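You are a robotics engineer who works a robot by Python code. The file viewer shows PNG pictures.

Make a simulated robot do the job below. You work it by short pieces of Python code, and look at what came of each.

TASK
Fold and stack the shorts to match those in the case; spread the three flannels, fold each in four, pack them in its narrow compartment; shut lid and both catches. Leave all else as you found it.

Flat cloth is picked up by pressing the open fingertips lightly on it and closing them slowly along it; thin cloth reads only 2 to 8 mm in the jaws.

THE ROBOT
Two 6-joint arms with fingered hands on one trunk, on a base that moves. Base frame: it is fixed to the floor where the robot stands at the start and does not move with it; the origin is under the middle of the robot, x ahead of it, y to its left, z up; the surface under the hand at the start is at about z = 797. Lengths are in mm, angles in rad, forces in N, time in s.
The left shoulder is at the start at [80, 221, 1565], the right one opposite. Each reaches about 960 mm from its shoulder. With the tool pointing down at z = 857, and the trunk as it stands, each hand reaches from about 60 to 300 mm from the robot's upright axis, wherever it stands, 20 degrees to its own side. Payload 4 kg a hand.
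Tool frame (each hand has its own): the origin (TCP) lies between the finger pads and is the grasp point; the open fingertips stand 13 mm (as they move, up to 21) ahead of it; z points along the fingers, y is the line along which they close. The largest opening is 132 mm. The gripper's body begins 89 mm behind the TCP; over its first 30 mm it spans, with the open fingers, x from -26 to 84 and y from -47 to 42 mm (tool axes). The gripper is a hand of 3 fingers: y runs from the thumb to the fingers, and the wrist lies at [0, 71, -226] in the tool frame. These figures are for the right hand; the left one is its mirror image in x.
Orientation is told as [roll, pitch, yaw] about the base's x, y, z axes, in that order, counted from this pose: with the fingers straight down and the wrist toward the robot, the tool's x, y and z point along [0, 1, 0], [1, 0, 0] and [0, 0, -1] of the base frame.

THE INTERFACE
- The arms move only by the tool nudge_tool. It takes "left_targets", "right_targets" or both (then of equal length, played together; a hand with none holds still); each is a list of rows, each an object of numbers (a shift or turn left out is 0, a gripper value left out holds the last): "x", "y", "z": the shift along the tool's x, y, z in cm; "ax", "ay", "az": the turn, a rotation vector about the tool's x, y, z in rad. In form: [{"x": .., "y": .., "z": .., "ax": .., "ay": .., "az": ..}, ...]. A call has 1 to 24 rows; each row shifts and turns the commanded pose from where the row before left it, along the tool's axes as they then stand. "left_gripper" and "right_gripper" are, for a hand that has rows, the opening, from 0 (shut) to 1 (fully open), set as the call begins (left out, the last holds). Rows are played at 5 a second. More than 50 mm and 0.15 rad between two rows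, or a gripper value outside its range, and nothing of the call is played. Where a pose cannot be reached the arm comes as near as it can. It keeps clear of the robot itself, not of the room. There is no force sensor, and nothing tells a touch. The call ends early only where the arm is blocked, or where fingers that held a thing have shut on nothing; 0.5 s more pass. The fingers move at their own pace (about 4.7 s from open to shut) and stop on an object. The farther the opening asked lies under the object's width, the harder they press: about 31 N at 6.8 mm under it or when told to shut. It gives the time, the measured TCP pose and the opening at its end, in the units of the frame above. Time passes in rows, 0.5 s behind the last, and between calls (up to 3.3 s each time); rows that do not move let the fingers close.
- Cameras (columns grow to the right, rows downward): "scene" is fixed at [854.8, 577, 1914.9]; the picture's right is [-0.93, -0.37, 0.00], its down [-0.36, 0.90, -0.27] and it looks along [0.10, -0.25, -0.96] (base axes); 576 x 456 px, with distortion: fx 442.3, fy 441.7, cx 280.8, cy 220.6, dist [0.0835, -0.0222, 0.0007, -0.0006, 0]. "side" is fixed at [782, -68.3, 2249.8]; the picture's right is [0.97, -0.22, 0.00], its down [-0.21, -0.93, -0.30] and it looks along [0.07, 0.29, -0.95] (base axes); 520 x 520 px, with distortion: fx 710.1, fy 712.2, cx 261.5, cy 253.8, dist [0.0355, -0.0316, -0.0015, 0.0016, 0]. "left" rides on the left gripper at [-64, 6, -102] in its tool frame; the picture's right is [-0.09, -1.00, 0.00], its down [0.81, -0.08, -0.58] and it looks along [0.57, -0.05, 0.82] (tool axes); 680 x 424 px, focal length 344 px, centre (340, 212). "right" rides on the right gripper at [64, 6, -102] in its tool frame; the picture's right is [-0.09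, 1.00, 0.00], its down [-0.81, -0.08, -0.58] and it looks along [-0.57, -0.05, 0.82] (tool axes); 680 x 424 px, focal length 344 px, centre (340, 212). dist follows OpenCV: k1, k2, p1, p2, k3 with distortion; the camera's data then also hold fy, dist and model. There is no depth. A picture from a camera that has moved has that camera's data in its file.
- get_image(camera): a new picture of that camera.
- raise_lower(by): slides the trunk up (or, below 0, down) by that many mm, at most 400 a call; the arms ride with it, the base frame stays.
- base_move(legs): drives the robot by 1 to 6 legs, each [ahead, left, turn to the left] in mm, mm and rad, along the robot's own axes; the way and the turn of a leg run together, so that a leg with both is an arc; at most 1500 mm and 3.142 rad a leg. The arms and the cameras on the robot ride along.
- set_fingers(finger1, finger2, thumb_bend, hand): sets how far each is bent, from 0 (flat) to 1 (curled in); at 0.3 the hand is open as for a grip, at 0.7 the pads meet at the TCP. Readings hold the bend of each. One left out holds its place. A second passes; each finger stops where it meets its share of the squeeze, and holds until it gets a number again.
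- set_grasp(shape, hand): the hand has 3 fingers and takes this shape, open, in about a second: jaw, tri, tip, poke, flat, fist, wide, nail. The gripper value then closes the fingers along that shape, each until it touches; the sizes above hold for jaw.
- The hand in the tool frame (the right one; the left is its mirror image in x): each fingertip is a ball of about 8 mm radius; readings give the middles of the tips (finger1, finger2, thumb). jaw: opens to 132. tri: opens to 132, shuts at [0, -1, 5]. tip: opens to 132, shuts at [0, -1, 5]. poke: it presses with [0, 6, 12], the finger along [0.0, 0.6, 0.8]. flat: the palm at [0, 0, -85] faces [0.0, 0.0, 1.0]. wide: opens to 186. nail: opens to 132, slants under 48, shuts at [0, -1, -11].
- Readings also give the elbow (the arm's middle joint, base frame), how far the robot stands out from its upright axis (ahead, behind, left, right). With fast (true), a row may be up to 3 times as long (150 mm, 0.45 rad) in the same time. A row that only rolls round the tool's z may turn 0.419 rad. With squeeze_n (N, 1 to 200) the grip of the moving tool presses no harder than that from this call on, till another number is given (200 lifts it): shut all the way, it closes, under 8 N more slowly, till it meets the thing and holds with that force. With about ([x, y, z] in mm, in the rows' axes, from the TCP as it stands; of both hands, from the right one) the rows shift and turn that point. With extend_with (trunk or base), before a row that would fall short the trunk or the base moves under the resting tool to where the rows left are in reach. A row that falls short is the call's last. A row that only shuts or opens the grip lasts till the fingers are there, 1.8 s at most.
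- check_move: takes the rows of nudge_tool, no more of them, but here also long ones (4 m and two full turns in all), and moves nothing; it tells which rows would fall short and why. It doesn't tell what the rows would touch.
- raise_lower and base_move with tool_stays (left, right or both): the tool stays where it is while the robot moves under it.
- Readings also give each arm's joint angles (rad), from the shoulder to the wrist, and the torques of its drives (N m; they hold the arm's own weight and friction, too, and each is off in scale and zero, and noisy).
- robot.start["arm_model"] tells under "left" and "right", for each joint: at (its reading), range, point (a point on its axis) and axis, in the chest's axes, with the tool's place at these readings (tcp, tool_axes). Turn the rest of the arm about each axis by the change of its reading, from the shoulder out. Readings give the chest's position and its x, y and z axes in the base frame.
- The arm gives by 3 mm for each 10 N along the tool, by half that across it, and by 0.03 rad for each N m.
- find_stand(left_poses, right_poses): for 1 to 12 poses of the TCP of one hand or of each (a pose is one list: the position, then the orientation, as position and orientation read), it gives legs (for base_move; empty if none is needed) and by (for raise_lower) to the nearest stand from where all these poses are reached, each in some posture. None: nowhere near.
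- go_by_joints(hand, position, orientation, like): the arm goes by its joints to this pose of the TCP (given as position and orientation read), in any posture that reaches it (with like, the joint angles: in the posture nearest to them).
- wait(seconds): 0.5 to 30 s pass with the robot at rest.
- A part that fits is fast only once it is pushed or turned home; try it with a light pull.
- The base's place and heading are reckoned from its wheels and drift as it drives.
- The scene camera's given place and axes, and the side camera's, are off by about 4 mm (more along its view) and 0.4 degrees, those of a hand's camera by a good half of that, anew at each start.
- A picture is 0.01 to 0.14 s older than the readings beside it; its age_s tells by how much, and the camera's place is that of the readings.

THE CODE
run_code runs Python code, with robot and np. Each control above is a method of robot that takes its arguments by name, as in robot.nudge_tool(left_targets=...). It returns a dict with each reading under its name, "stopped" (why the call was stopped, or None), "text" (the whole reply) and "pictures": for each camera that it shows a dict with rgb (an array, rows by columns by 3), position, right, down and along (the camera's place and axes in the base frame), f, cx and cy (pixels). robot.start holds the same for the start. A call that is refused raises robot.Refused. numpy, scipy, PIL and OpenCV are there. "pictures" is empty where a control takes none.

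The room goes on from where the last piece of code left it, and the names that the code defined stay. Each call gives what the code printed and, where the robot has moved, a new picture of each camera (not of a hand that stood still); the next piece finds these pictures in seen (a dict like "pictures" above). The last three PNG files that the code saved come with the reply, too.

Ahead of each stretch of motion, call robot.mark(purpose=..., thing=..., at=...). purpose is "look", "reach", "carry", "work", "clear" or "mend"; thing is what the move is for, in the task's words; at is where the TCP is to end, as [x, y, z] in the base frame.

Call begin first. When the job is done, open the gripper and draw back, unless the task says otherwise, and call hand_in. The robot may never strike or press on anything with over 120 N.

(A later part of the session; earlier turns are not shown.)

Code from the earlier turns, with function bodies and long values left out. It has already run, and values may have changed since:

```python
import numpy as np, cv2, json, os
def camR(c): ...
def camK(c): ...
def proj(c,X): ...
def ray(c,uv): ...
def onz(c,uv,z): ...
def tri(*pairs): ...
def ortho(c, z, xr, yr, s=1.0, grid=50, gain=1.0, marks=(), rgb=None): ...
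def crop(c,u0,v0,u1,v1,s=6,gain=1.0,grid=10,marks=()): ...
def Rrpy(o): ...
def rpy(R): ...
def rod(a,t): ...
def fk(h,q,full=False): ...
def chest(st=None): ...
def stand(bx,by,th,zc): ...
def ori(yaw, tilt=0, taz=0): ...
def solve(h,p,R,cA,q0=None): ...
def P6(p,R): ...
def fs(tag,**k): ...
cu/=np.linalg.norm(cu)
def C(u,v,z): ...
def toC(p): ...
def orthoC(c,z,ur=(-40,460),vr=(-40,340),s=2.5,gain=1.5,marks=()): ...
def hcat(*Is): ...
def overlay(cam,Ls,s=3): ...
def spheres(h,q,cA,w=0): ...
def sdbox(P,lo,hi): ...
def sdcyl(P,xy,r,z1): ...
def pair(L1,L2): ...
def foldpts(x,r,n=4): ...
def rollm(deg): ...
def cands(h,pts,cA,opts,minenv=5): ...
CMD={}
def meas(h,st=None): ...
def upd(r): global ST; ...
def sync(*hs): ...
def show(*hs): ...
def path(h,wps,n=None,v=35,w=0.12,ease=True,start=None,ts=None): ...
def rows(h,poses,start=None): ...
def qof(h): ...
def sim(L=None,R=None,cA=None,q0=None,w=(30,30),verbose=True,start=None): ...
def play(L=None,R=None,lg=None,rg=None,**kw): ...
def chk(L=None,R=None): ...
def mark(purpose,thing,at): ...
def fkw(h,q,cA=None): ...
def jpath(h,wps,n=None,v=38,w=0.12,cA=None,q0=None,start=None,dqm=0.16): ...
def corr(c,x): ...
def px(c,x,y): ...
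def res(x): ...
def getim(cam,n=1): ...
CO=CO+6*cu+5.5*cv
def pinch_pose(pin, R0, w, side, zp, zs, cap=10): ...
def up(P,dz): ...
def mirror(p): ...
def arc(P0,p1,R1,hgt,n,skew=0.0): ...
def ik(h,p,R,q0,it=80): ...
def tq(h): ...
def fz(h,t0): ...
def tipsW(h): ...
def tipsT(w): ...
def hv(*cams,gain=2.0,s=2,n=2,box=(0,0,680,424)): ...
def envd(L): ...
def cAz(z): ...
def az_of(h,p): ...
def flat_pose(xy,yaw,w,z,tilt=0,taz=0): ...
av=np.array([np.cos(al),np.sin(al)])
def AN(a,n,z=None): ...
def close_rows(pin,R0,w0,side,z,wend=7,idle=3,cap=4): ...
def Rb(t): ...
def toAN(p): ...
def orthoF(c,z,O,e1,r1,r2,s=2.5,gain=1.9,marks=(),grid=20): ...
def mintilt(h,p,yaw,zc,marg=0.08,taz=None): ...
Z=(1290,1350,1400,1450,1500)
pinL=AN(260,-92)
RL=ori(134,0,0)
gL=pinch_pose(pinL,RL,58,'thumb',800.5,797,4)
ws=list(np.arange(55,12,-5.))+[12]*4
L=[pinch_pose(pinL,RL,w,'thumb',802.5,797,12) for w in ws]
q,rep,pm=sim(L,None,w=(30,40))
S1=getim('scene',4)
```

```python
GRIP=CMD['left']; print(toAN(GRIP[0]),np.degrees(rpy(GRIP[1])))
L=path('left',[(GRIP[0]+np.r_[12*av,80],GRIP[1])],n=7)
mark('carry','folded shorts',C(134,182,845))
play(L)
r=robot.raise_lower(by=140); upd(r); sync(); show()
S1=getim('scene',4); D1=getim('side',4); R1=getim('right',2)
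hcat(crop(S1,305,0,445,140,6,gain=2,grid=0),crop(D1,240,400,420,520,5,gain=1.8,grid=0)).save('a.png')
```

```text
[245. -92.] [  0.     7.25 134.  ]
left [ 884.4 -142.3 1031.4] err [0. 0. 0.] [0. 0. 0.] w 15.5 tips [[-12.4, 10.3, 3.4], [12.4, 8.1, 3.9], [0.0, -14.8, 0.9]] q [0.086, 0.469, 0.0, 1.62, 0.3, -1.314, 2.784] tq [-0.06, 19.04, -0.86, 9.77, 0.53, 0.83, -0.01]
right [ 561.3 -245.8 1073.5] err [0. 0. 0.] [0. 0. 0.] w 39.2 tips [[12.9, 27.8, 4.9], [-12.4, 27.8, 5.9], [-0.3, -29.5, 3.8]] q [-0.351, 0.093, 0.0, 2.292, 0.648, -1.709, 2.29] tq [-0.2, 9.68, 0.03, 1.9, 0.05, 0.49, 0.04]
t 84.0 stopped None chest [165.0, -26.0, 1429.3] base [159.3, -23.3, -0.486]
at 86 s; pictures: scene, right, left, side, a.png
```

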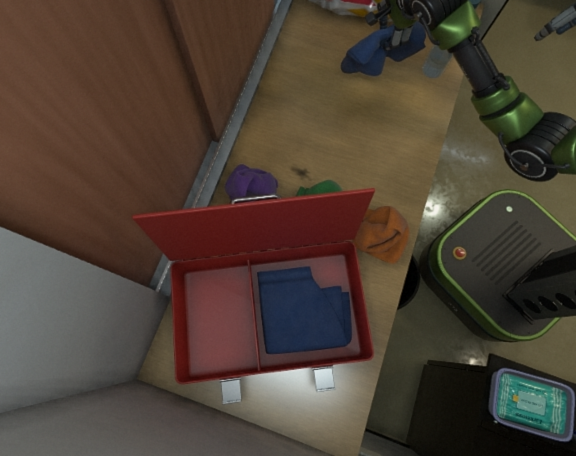

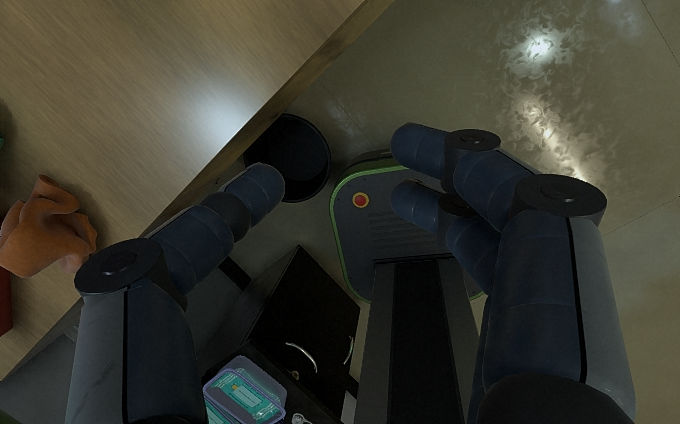

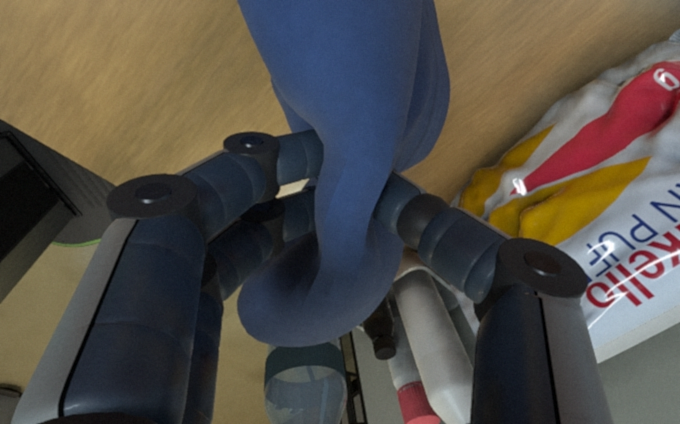

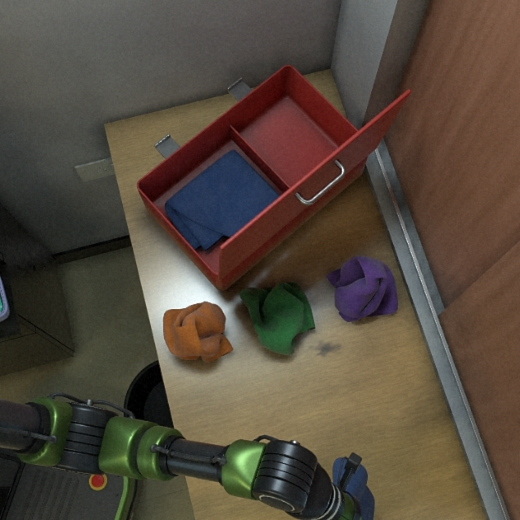

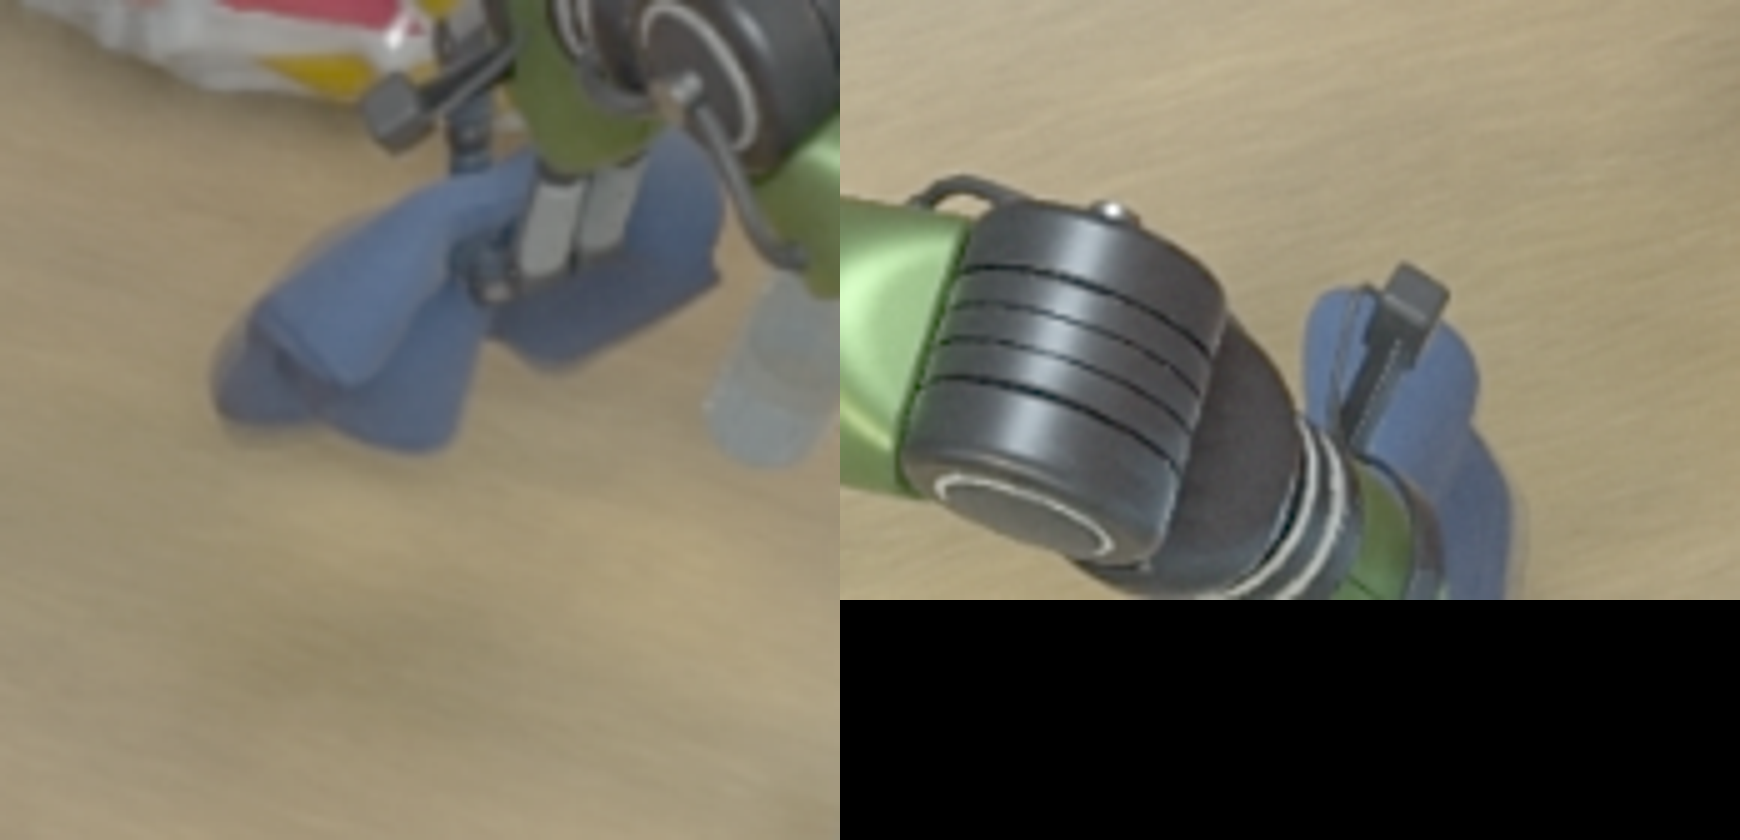

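```python
def Rt(yaw,lean=0,fwd=0,faz=28.5):
    # lean: tips lead toward the thumb side; fwd: tips lead toward azimuth faz
    ax=np.array([np.sin(np.radians(faz)),-np.cos(np.radians(faz)),0])
    return rod(ax,np.radians(fwd))@ori(yaw,lean,yaw+180)
def load_clear(P,half,drop,r=25):
    out=(999,)
    for i,(p,R) in enumerate(P):
        x=R[:,0].copy(); x[2]=0; x/=np.linalg.norm(x)
        Lx=np.array([np.r_[p+x*s*(half-r)-[0,0,d],r,2] for s in(-1,-.5,0,.5,1) for d in np.linspace(0,drop-r,5)])
        e=envd(Lx); out=min(out,(round(e[0]),e[1],i))
    return out
L=path('left',[([775,60,1050],Rt(148,7)),(C(-105,-30,1068),Rt(168,7)),(C(-100,95,1105),Rt(183,7,5)),(C(10,135,1112),Rt(168,7,4)),(C(132,105,1108),Rt(130,10,6))],v=30,w=0.1)
q,rep,pm=sim(L,None,w=(16,40)); lc=load_clear(L,110,170); print(lc)
if rep['left']['err']<1e-3 and rep['left']['env'][0]>15 and lc[0]>3:
    play(L); show('left')
```

```text
left n 31 {'err': 0.0, 'marg': 0.084, 'env': (57, 'lid', 12), 'dq': 0.126, 'step': 35.051, 'rot': 0.099, 'sing': 1.332} q [ 1.25  0.72  1.39  0.96 -1.89  1.88]
arm gap (177, 0)
(17, 'wall_near', 21)
left [ 852.   468.8 1107. ] err [ 1.4  0.9 -1. ] [-0.002 -0.002 -0.004] w 15.1 tips [[-12.2, 9.0, 3.9], [11.8, 7.3, 3.8], [0.0, -14.8, 0.9]] q [1.253, 0.721, 0.0, 1.388, 0.97, -1.885, 1.881] tq [0.42, 21.5, -0.82, 8.66, 1.16, 0.61, -0.12]
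t 93.9 stopped None chest [164.5, -23.4, 1429.3] base [159.4, -23.3, -0.486]
at 94 s; pictures: scene, left, side
```

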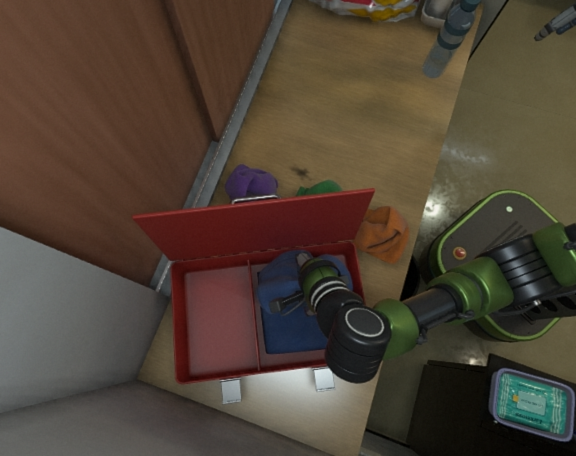

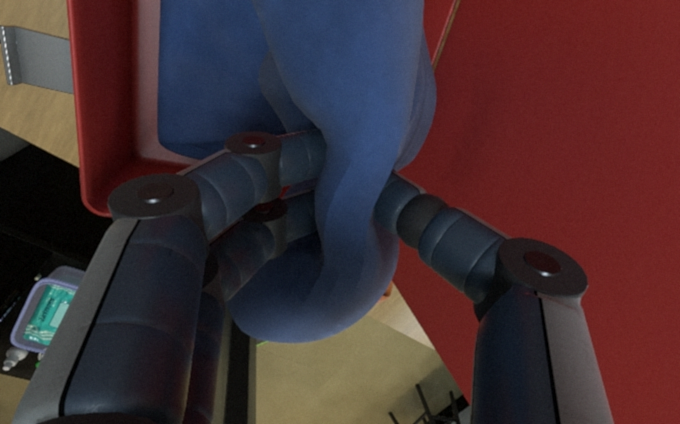

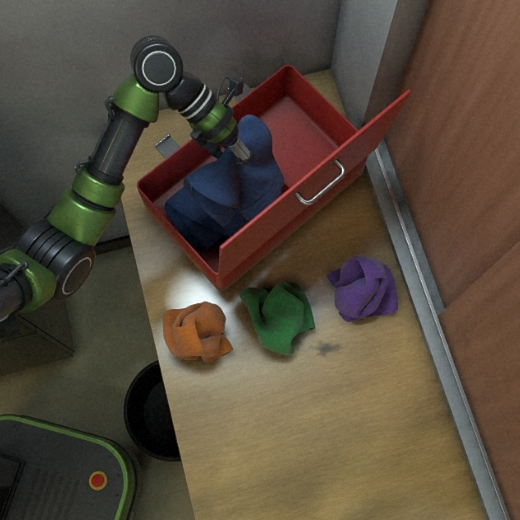

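```python
S1=getim('scene',5); D1=getim('side',5)
p=meas('left')[0]
hcat(crop(S1,235,225,385,375,6,gain=2,marks=[p]),crop(D1,155,95,305,265,5,gain=2,marks=[p])).save('a.png')
```

```text
at 94 s; pictures: a.png
```

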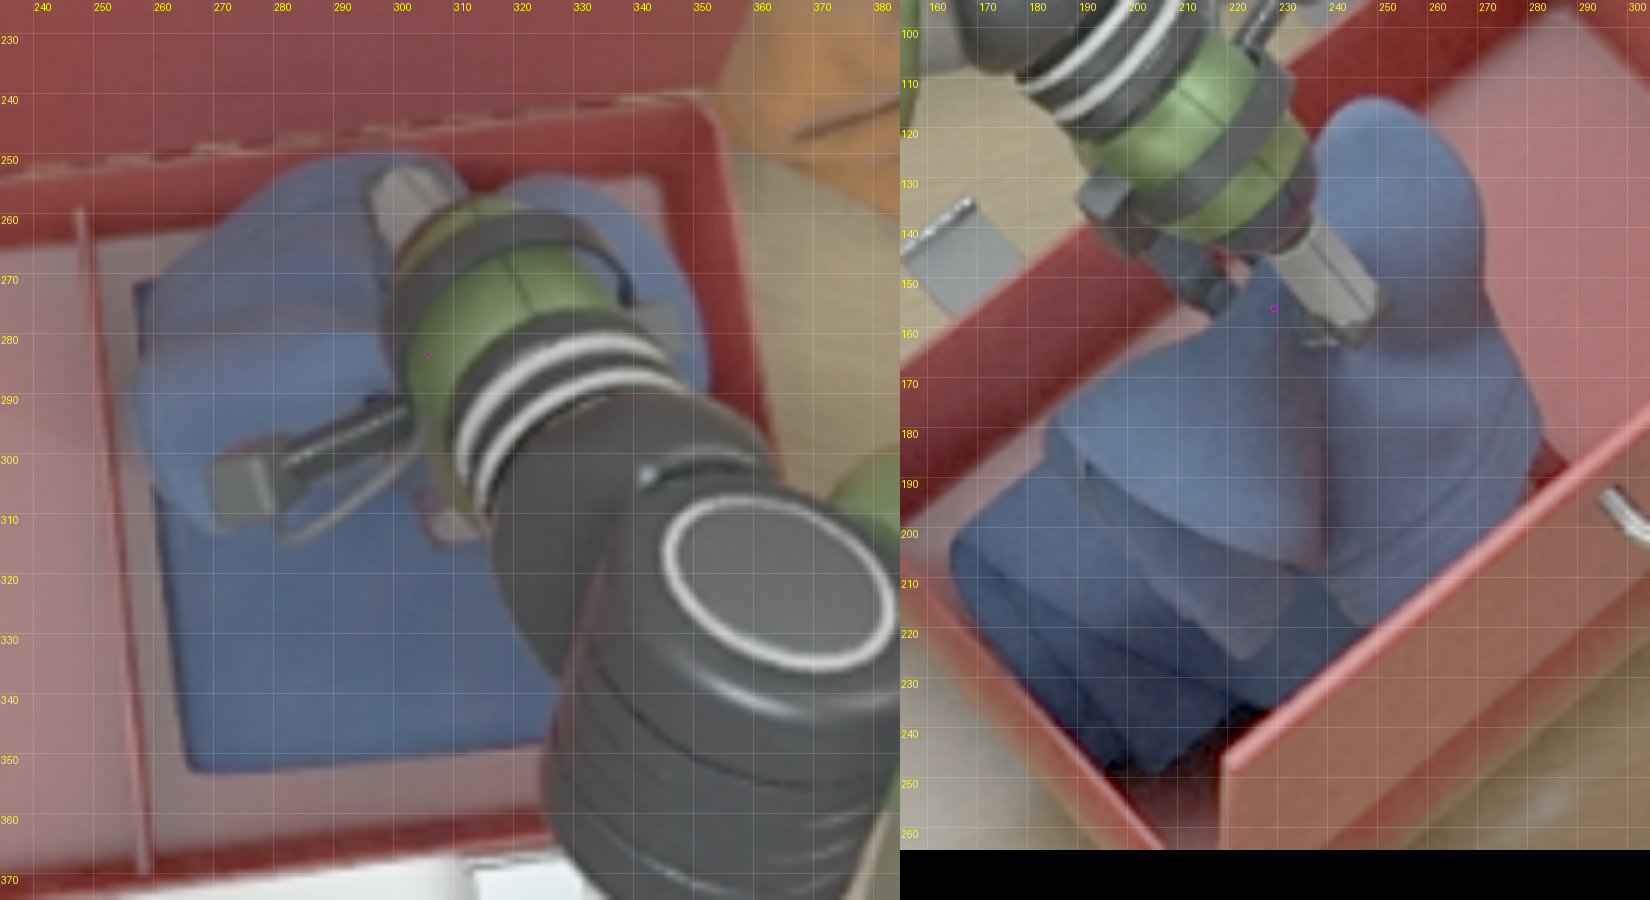

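```python
sync()
cA=cAz(1429.3-110); st={h:(CMD[h][0]-[0,0,110],CMD[h][1]) for h in CMD}
L=path('left',[(C(135,92,958),Rt(121,18,3)),(C(136,128,918),Rt(118.5,18,0)),(C(136,160,882),Rt(118.5,13,0)),(C(136,175,845),Rt(118.5,8,0))],n=18,start=st['left'])
q,rep,pm=sim(L,None,cA=cA,w=(16,40),start=st)
if rep['left']['err']<1e-3 and rep['left']['env'][0]>5:
    mark('carry','folded shorts',L[-1][0])
    r=robot.raise_lower(by=-110); upd(r); sync()
    L=path('left',[(C(135,92,958),Rt(121,18,3)),(C(136,128,918),Rt(118.5,18,0)),(C(136,160,882),Rt(118.5,13,0)),(C(136,175,845),Rt(118.5,8,0))],n=18)
    play(L); show('left')
    S1=getim('scene',5); D1=getim('side',5); p=meas('left')[0]
    hcat(crop(S1,235,225,385,375,6,gain=2,marks=[p]),crop(D1,155,95,305,265,5,gain=2,marks=[p])).save('a.png')
```

```text
left n 18 {'err': 0.0, 'marg': 0.08, 'env': (16, 'wall_front', 16), 'dq': 0.074, 'step': 14.527, 'rot': 0.043, 'sing': 1.804} q [ 1.33  0.88  0.67  0.8  -1.8   1.32]
arm gap (338, 0)
left [821.8 531.4 851.2] err [1.  0.  6.2] [-0.003 -0.005 -0.001] w 15.1 tips [[-12.2, 9.0, 3.9], [12.2, 8.4, 3.5], [-0.1, -13.2, 0.5]] q [1.328, 0.885, 0.0, 0.656, 0.808, -1.803, 1.311] tq [0.46, 16.57, -0.77, 4.77, -1.11, 0.98, -0.24]
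t 100.7 stopped None chest [162.2, -25.2, 1320.6] base [159.3, -23.3, -0.486]
at 101 s; pictures: scene, right, left, side, a.png
```

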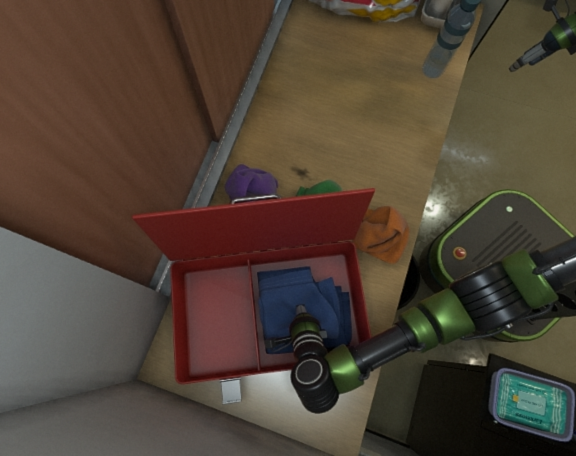

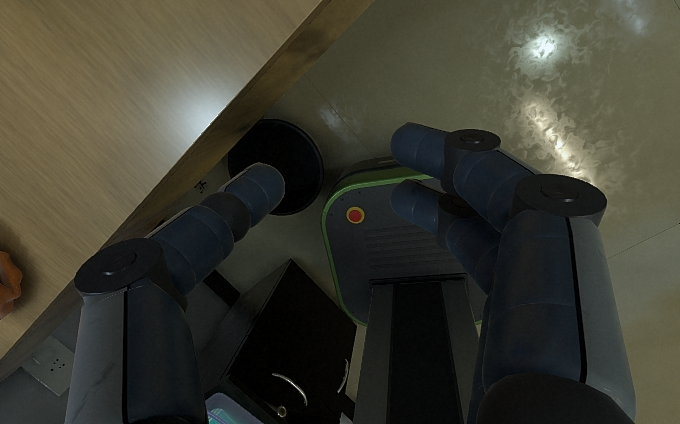

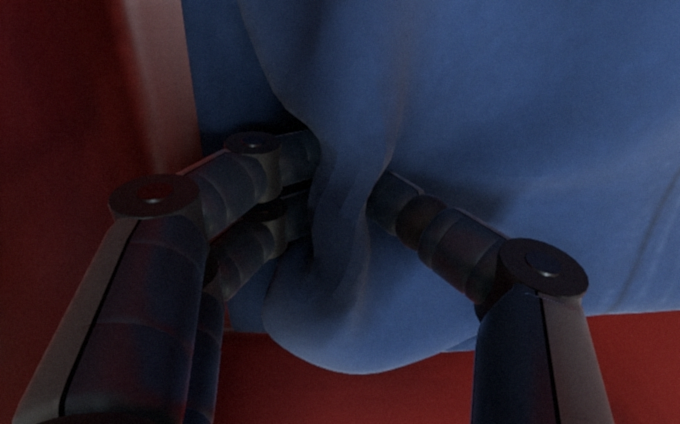

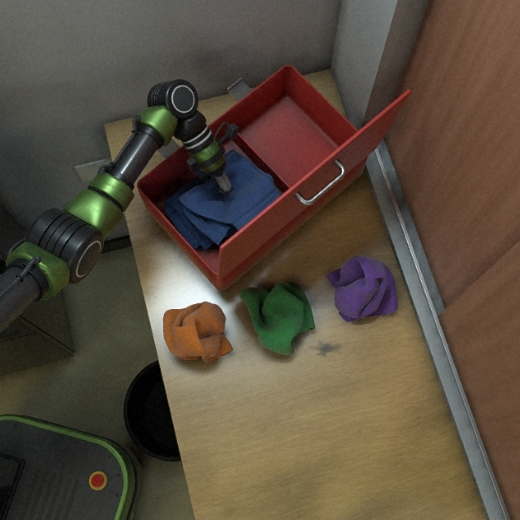

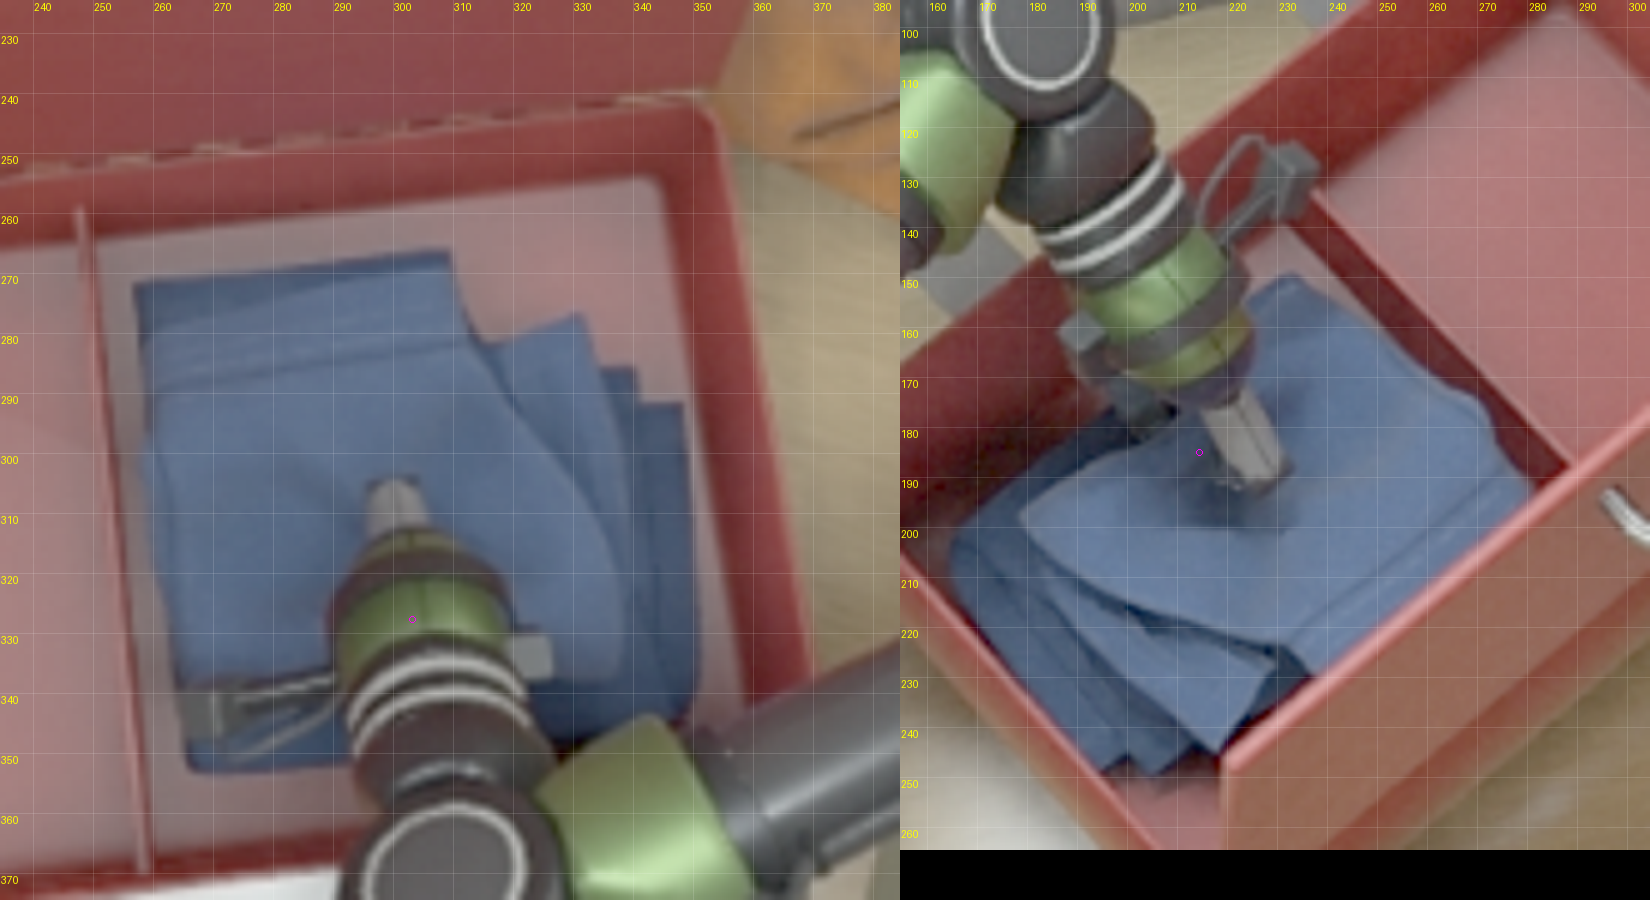

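```python
L=path('left',[(C(135,174,853),Rt(118.5,4)),(C(135,182,857),Rt(118.5,-5)),(C(135,190,885),Rt(118.5,-9)),(C(115,175,965),Rt(125,-3,4))],n=17,ts=[3,8,12,17],ease=False)
q,rep,pm=sim(L,None,w=(62,40))
if rep['left']['err']<1e-3 and rep['left']['env'][0]>3:
    mark('clear','folded shorts',L[-1][0])
    play(L,lg=62); show('left')
    S1=getim('scene',5); D1=getim('side',5)
    hcat(crop(S1,235,225,385,375,6,gain=2),crop(D1,155,95,305,265,5,gain=2)).save('a.png')
```

```text
left n 17 {'err': 0.0, 'marg': 0.002, 'env': (5, 'wall_front', 10), 'dq': 0.078, 'step': 21.732, 'rot': 0.034, 'sing': 1.8} q [ 1.28  0.74  1.32  0.73 -2.    1.7 ]
arm gap (338, 0)
left [802.7 521.3 964. ] err [ 0.4 -0.1 -1. ] [ 0.003  0.001 -0.003] w 61.9 tips [[-11.7, 38.8, 4.9], [12.0, 39.3, 4.3], [0.0, -39.3, 4.3]] q [1.285, 0.73, 0.0, 1.333, 0.733, -2.011, 1.7] tq [-0.47, 21.5, -0.95, 7.86, 0.73, 0.34, -0.07]
t 104.7 stopped None chest [164.1, -23.5, 1320.4] base [159.4, -23.3, -0.486]
at 105 s; pictures: scene, left, side, a.png
```

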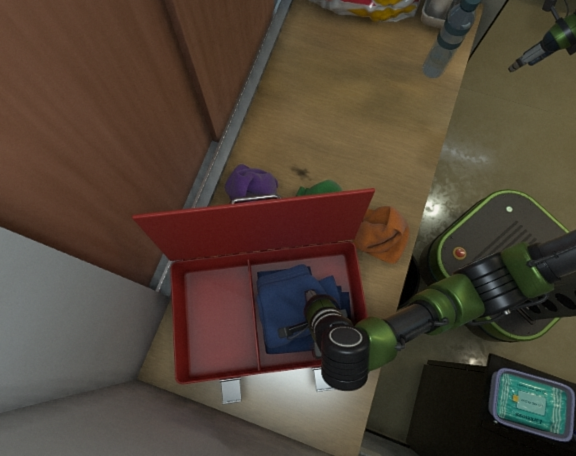

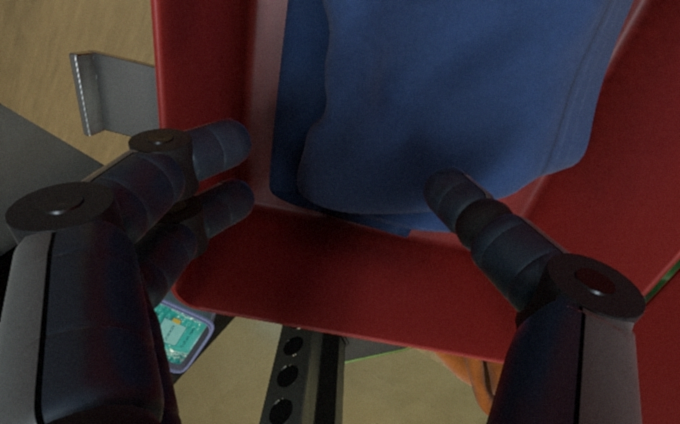

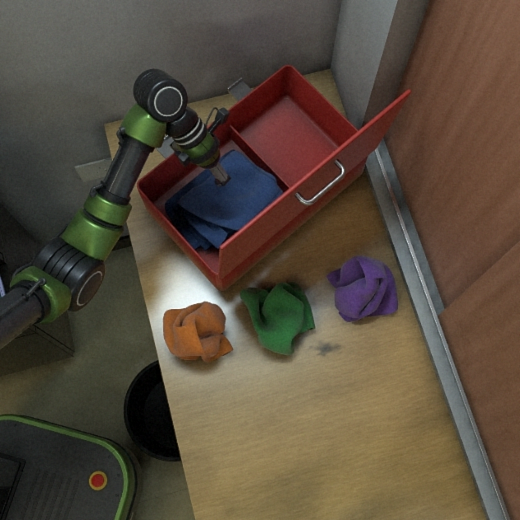

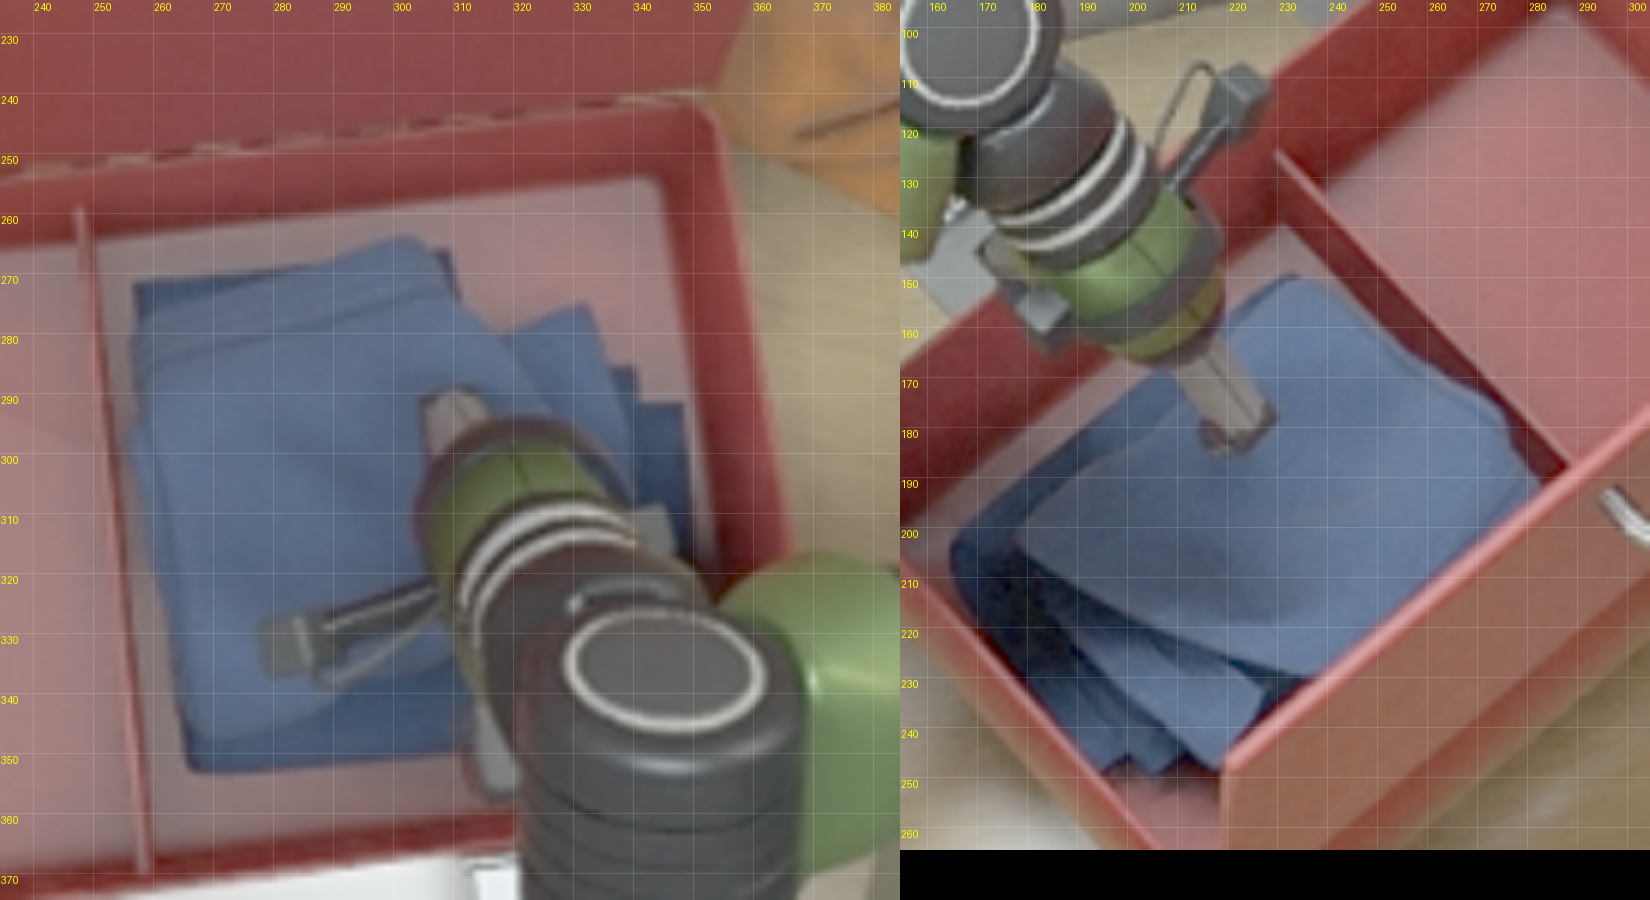

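```python
L1=getim('left',3)
crop(L1,220,0,680,280,3,gain=2.2,grid=20).save('a.png')
hcat(orthoF(S1,850,CO,cu,(-10,270),(-10,280),s=2.8),orthoF(L1,850,CO,cu,(-10,270),(-10,280),s=2.8)).save('b.png')
for nm,a,b in (('fold near corner',(302,185),(177.5,202)),('waist outer',(578,160),(238,230))):
    X,e=tri((L1,a),(D1,b)); print(nm,toC(X).round(),e)
X,e=tri((L1,(578,160)),(S1,(303,264))); print(toC(X).round(),e)
X,e=tri((D1,(217,247)),(S1,(332,275.5))); print('hem',toC(X).round(),e)
X,e=tri((D1,(283,193)),(S1,(258,278))); print('waist inner',toC(X).round(),e)
X,e=tri((D1,(235,150)),(S1,(268,346))); print('fold far',toC(X).round(),e)
```

```text
fold near corner [ 55. 197. 847.] [1.4, 1.4]
waist outer [113.  51. 884.] [13.1, 13.1]
[119.  28. 861.] [0.6, 0.6]
hem [ 51.  64. 856.] [1.4, 1.4]
waist inner [226.  53. 885.] [2.7, 2.7]
fold far [222. 205. 855.] [0.6, 0.6]
at 105 s; pictures: a.png, b.png
```

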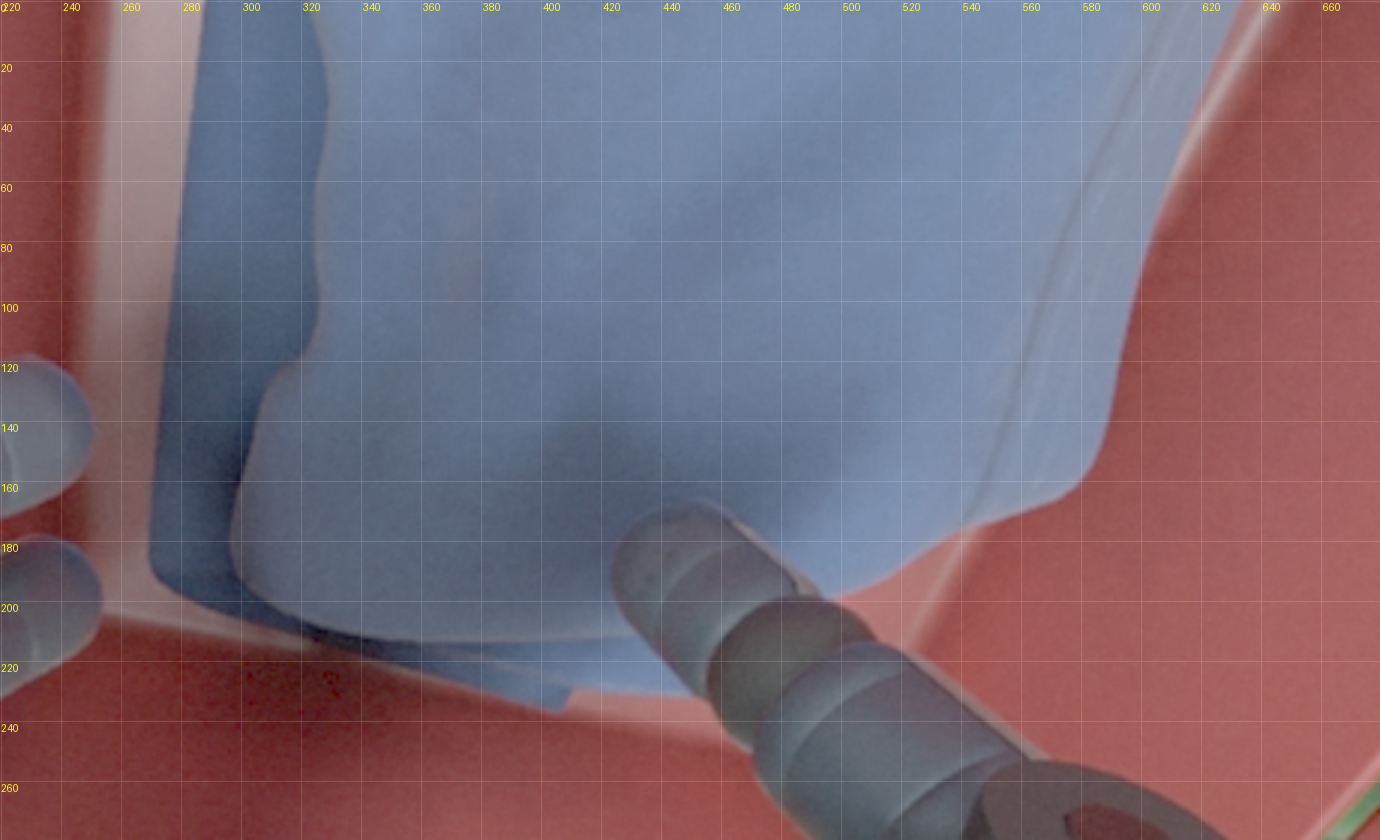

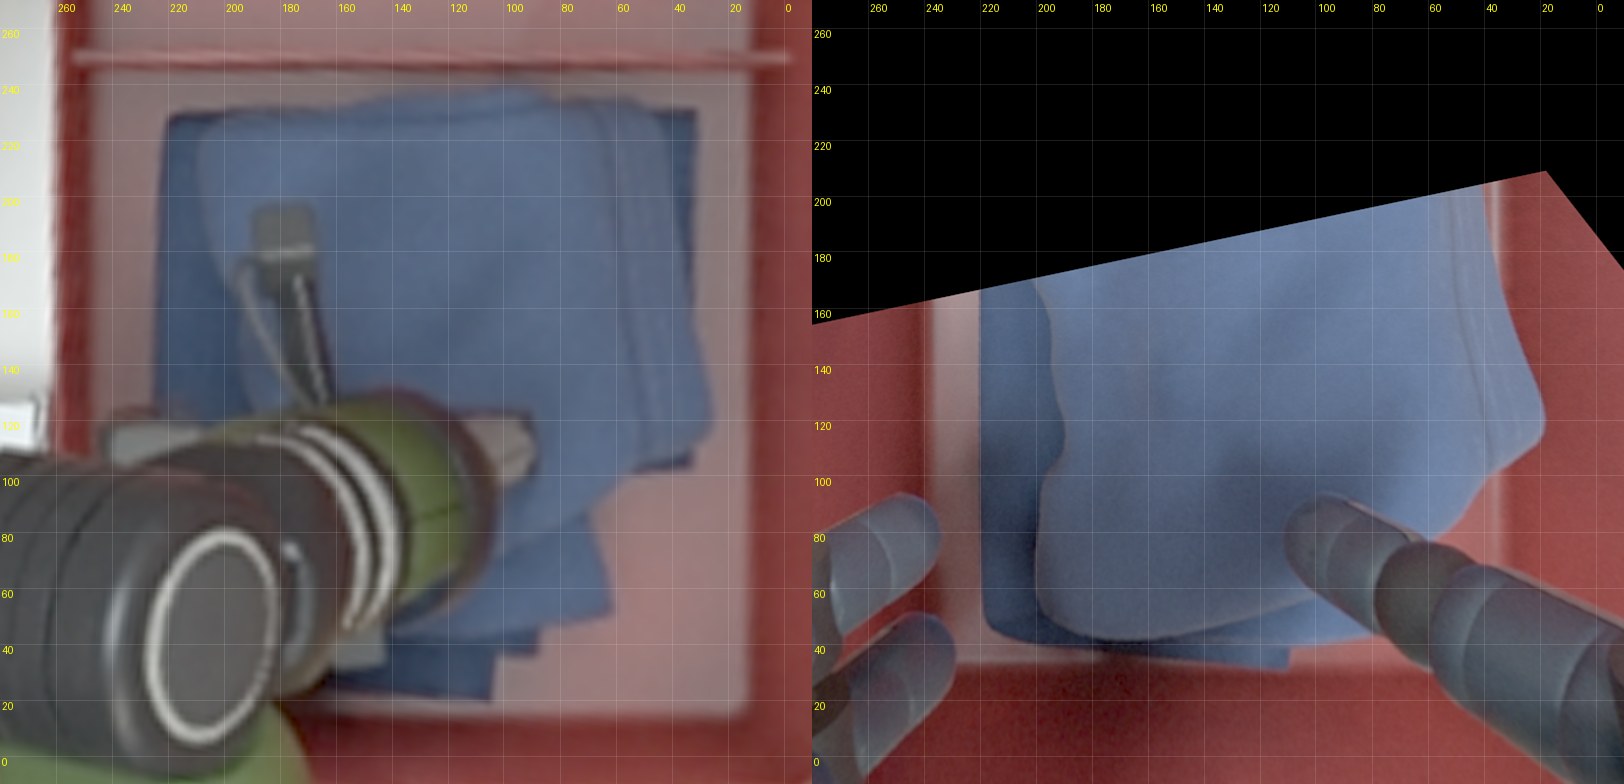

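```python
sync('left')
def CP(u,v,yaw,w,z,tilt=0,taz=28.5): return flat_pose(C(u,v,0)[:2],yaw,w,z,tilt,taz)
pa=CP(133,168,202,100,900); pb=CP(133,180,202,100,841)
L=jpath('left',[up(pa,25)])
q,rep,pm=sim(L,None,w=(100,40))
L2=path('left',[pa,pb,pb,up(pb,70)],n=17,ts=[2,9,12,17],start=L[-1],ease=False)
q,rep2,pm=sim(L2,None,q0=q,w=(100,40),start={'left':L[-1]})
if max(rep['left']['err'],rep2['left']['err'])<1e-3 and min(rep['left']['env'][0],rep2['left']['env'][0])>5:
    mark('work','folded shorts',pb[0])
    play(L,lg=100); play(L2[:12]); show('left'); print((tipsW('left')-[0,0,8]).round(1).tolist())
    S1=getim('scene',4); a=orthoF(S1,850,CO,cu,(-10,270),(-10,280),s=2.8)
    play(L2[12:]); S1=getim('scene',4)
    hcat(a,orthoF(S1,850,CO,cu,(-10,270),(-10,280),s=2.8)).save('a.png')
```

```text
left n 14 {'err': 0.0, 'marg': 0.015, 'env': (23, 'wall_front', 4), 'dq': 0.1, 'step': 5.21, 'rot': 0.112, 'sing': 1.434} q [ 1.2   0.6   1.49  0.2  -1.43  2.85]
arm gap (338, 0)
left n 17 {'err': 0.0, 'marg': 0.154, 'env': (22, 'wall_front', 8), 'dq': 0.051, 'step': 21.84, 'rot': 0.0, 'sing': 1.231} q [ 1.22  0.59  1.46  0.22 -1.4   2.83]
arm gap (338, 0)
left [816.1 533.3 856.6] err [ 0.6 -0.9  2.9] [ 0.    -0.     0.004] w 97.6 tips [[-11.8, 57.3, 5.1], [12.3, 57.5, 5.0], [0.4, -58.8, 3.3]] q [1.22, 0.534, 0.0, 1.344, 0.229, -1.234, 2.793] tq [1.24, 16.15, -0.85, 6.48, -0.44, 0.31, -0.28]
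t 110.5 stopped None chest [163.3, -24.8, 1320.5] base [159.4, -23.3, -0.486]
[[758.5, 522.5, 844.5], [767.4, 500.2, 844.6], [870.6, 555.1, 844.3]]
at 112 s; pictures: scene, left, side, a.png
```

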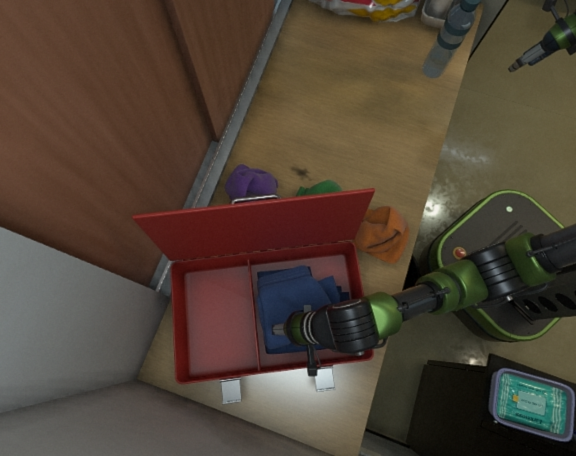

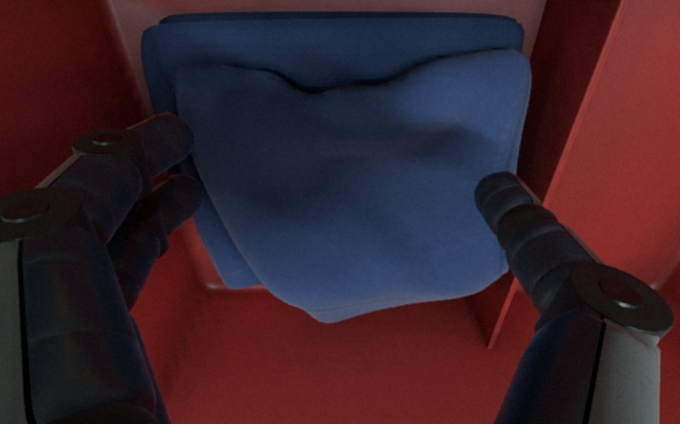

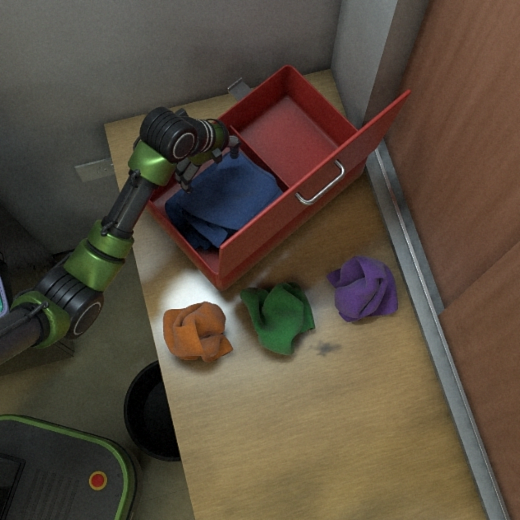

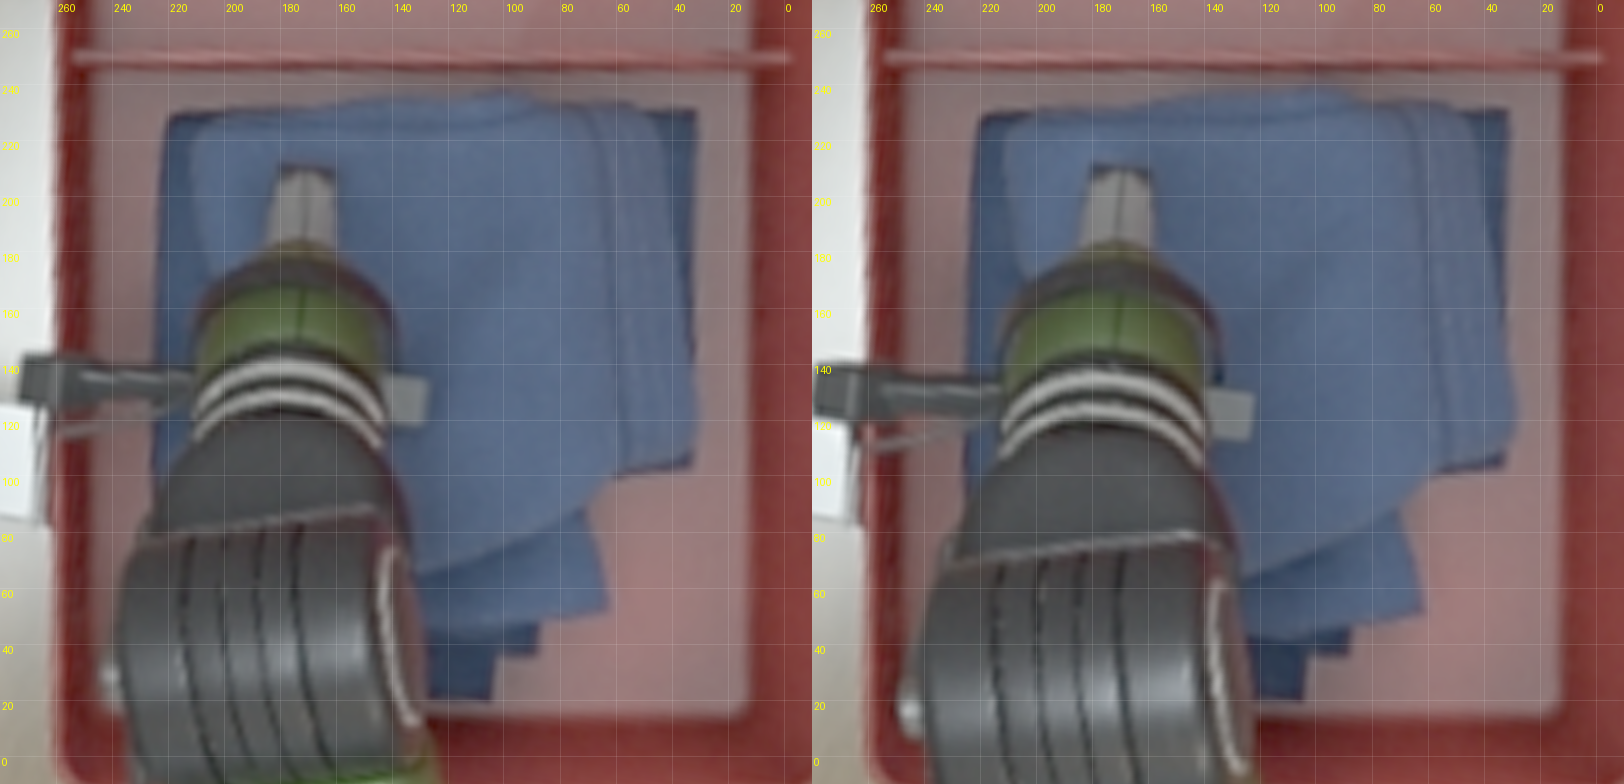

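```python
L1=getim('left',4); D1=getim('side',6)
crop(L1,120,0,560,340,3,gain=2.6,grid=0).save('a.png')
hcat(orthoF(L1,848,CO,cu,(-10,270),(-10,280),s=2.8,gain=2.5),crop(D1,155,135,295,265,6,gain=2.2,grid=0)).save('b.png')
```

```text
at 112 s; pictures: a.png, b.png
```

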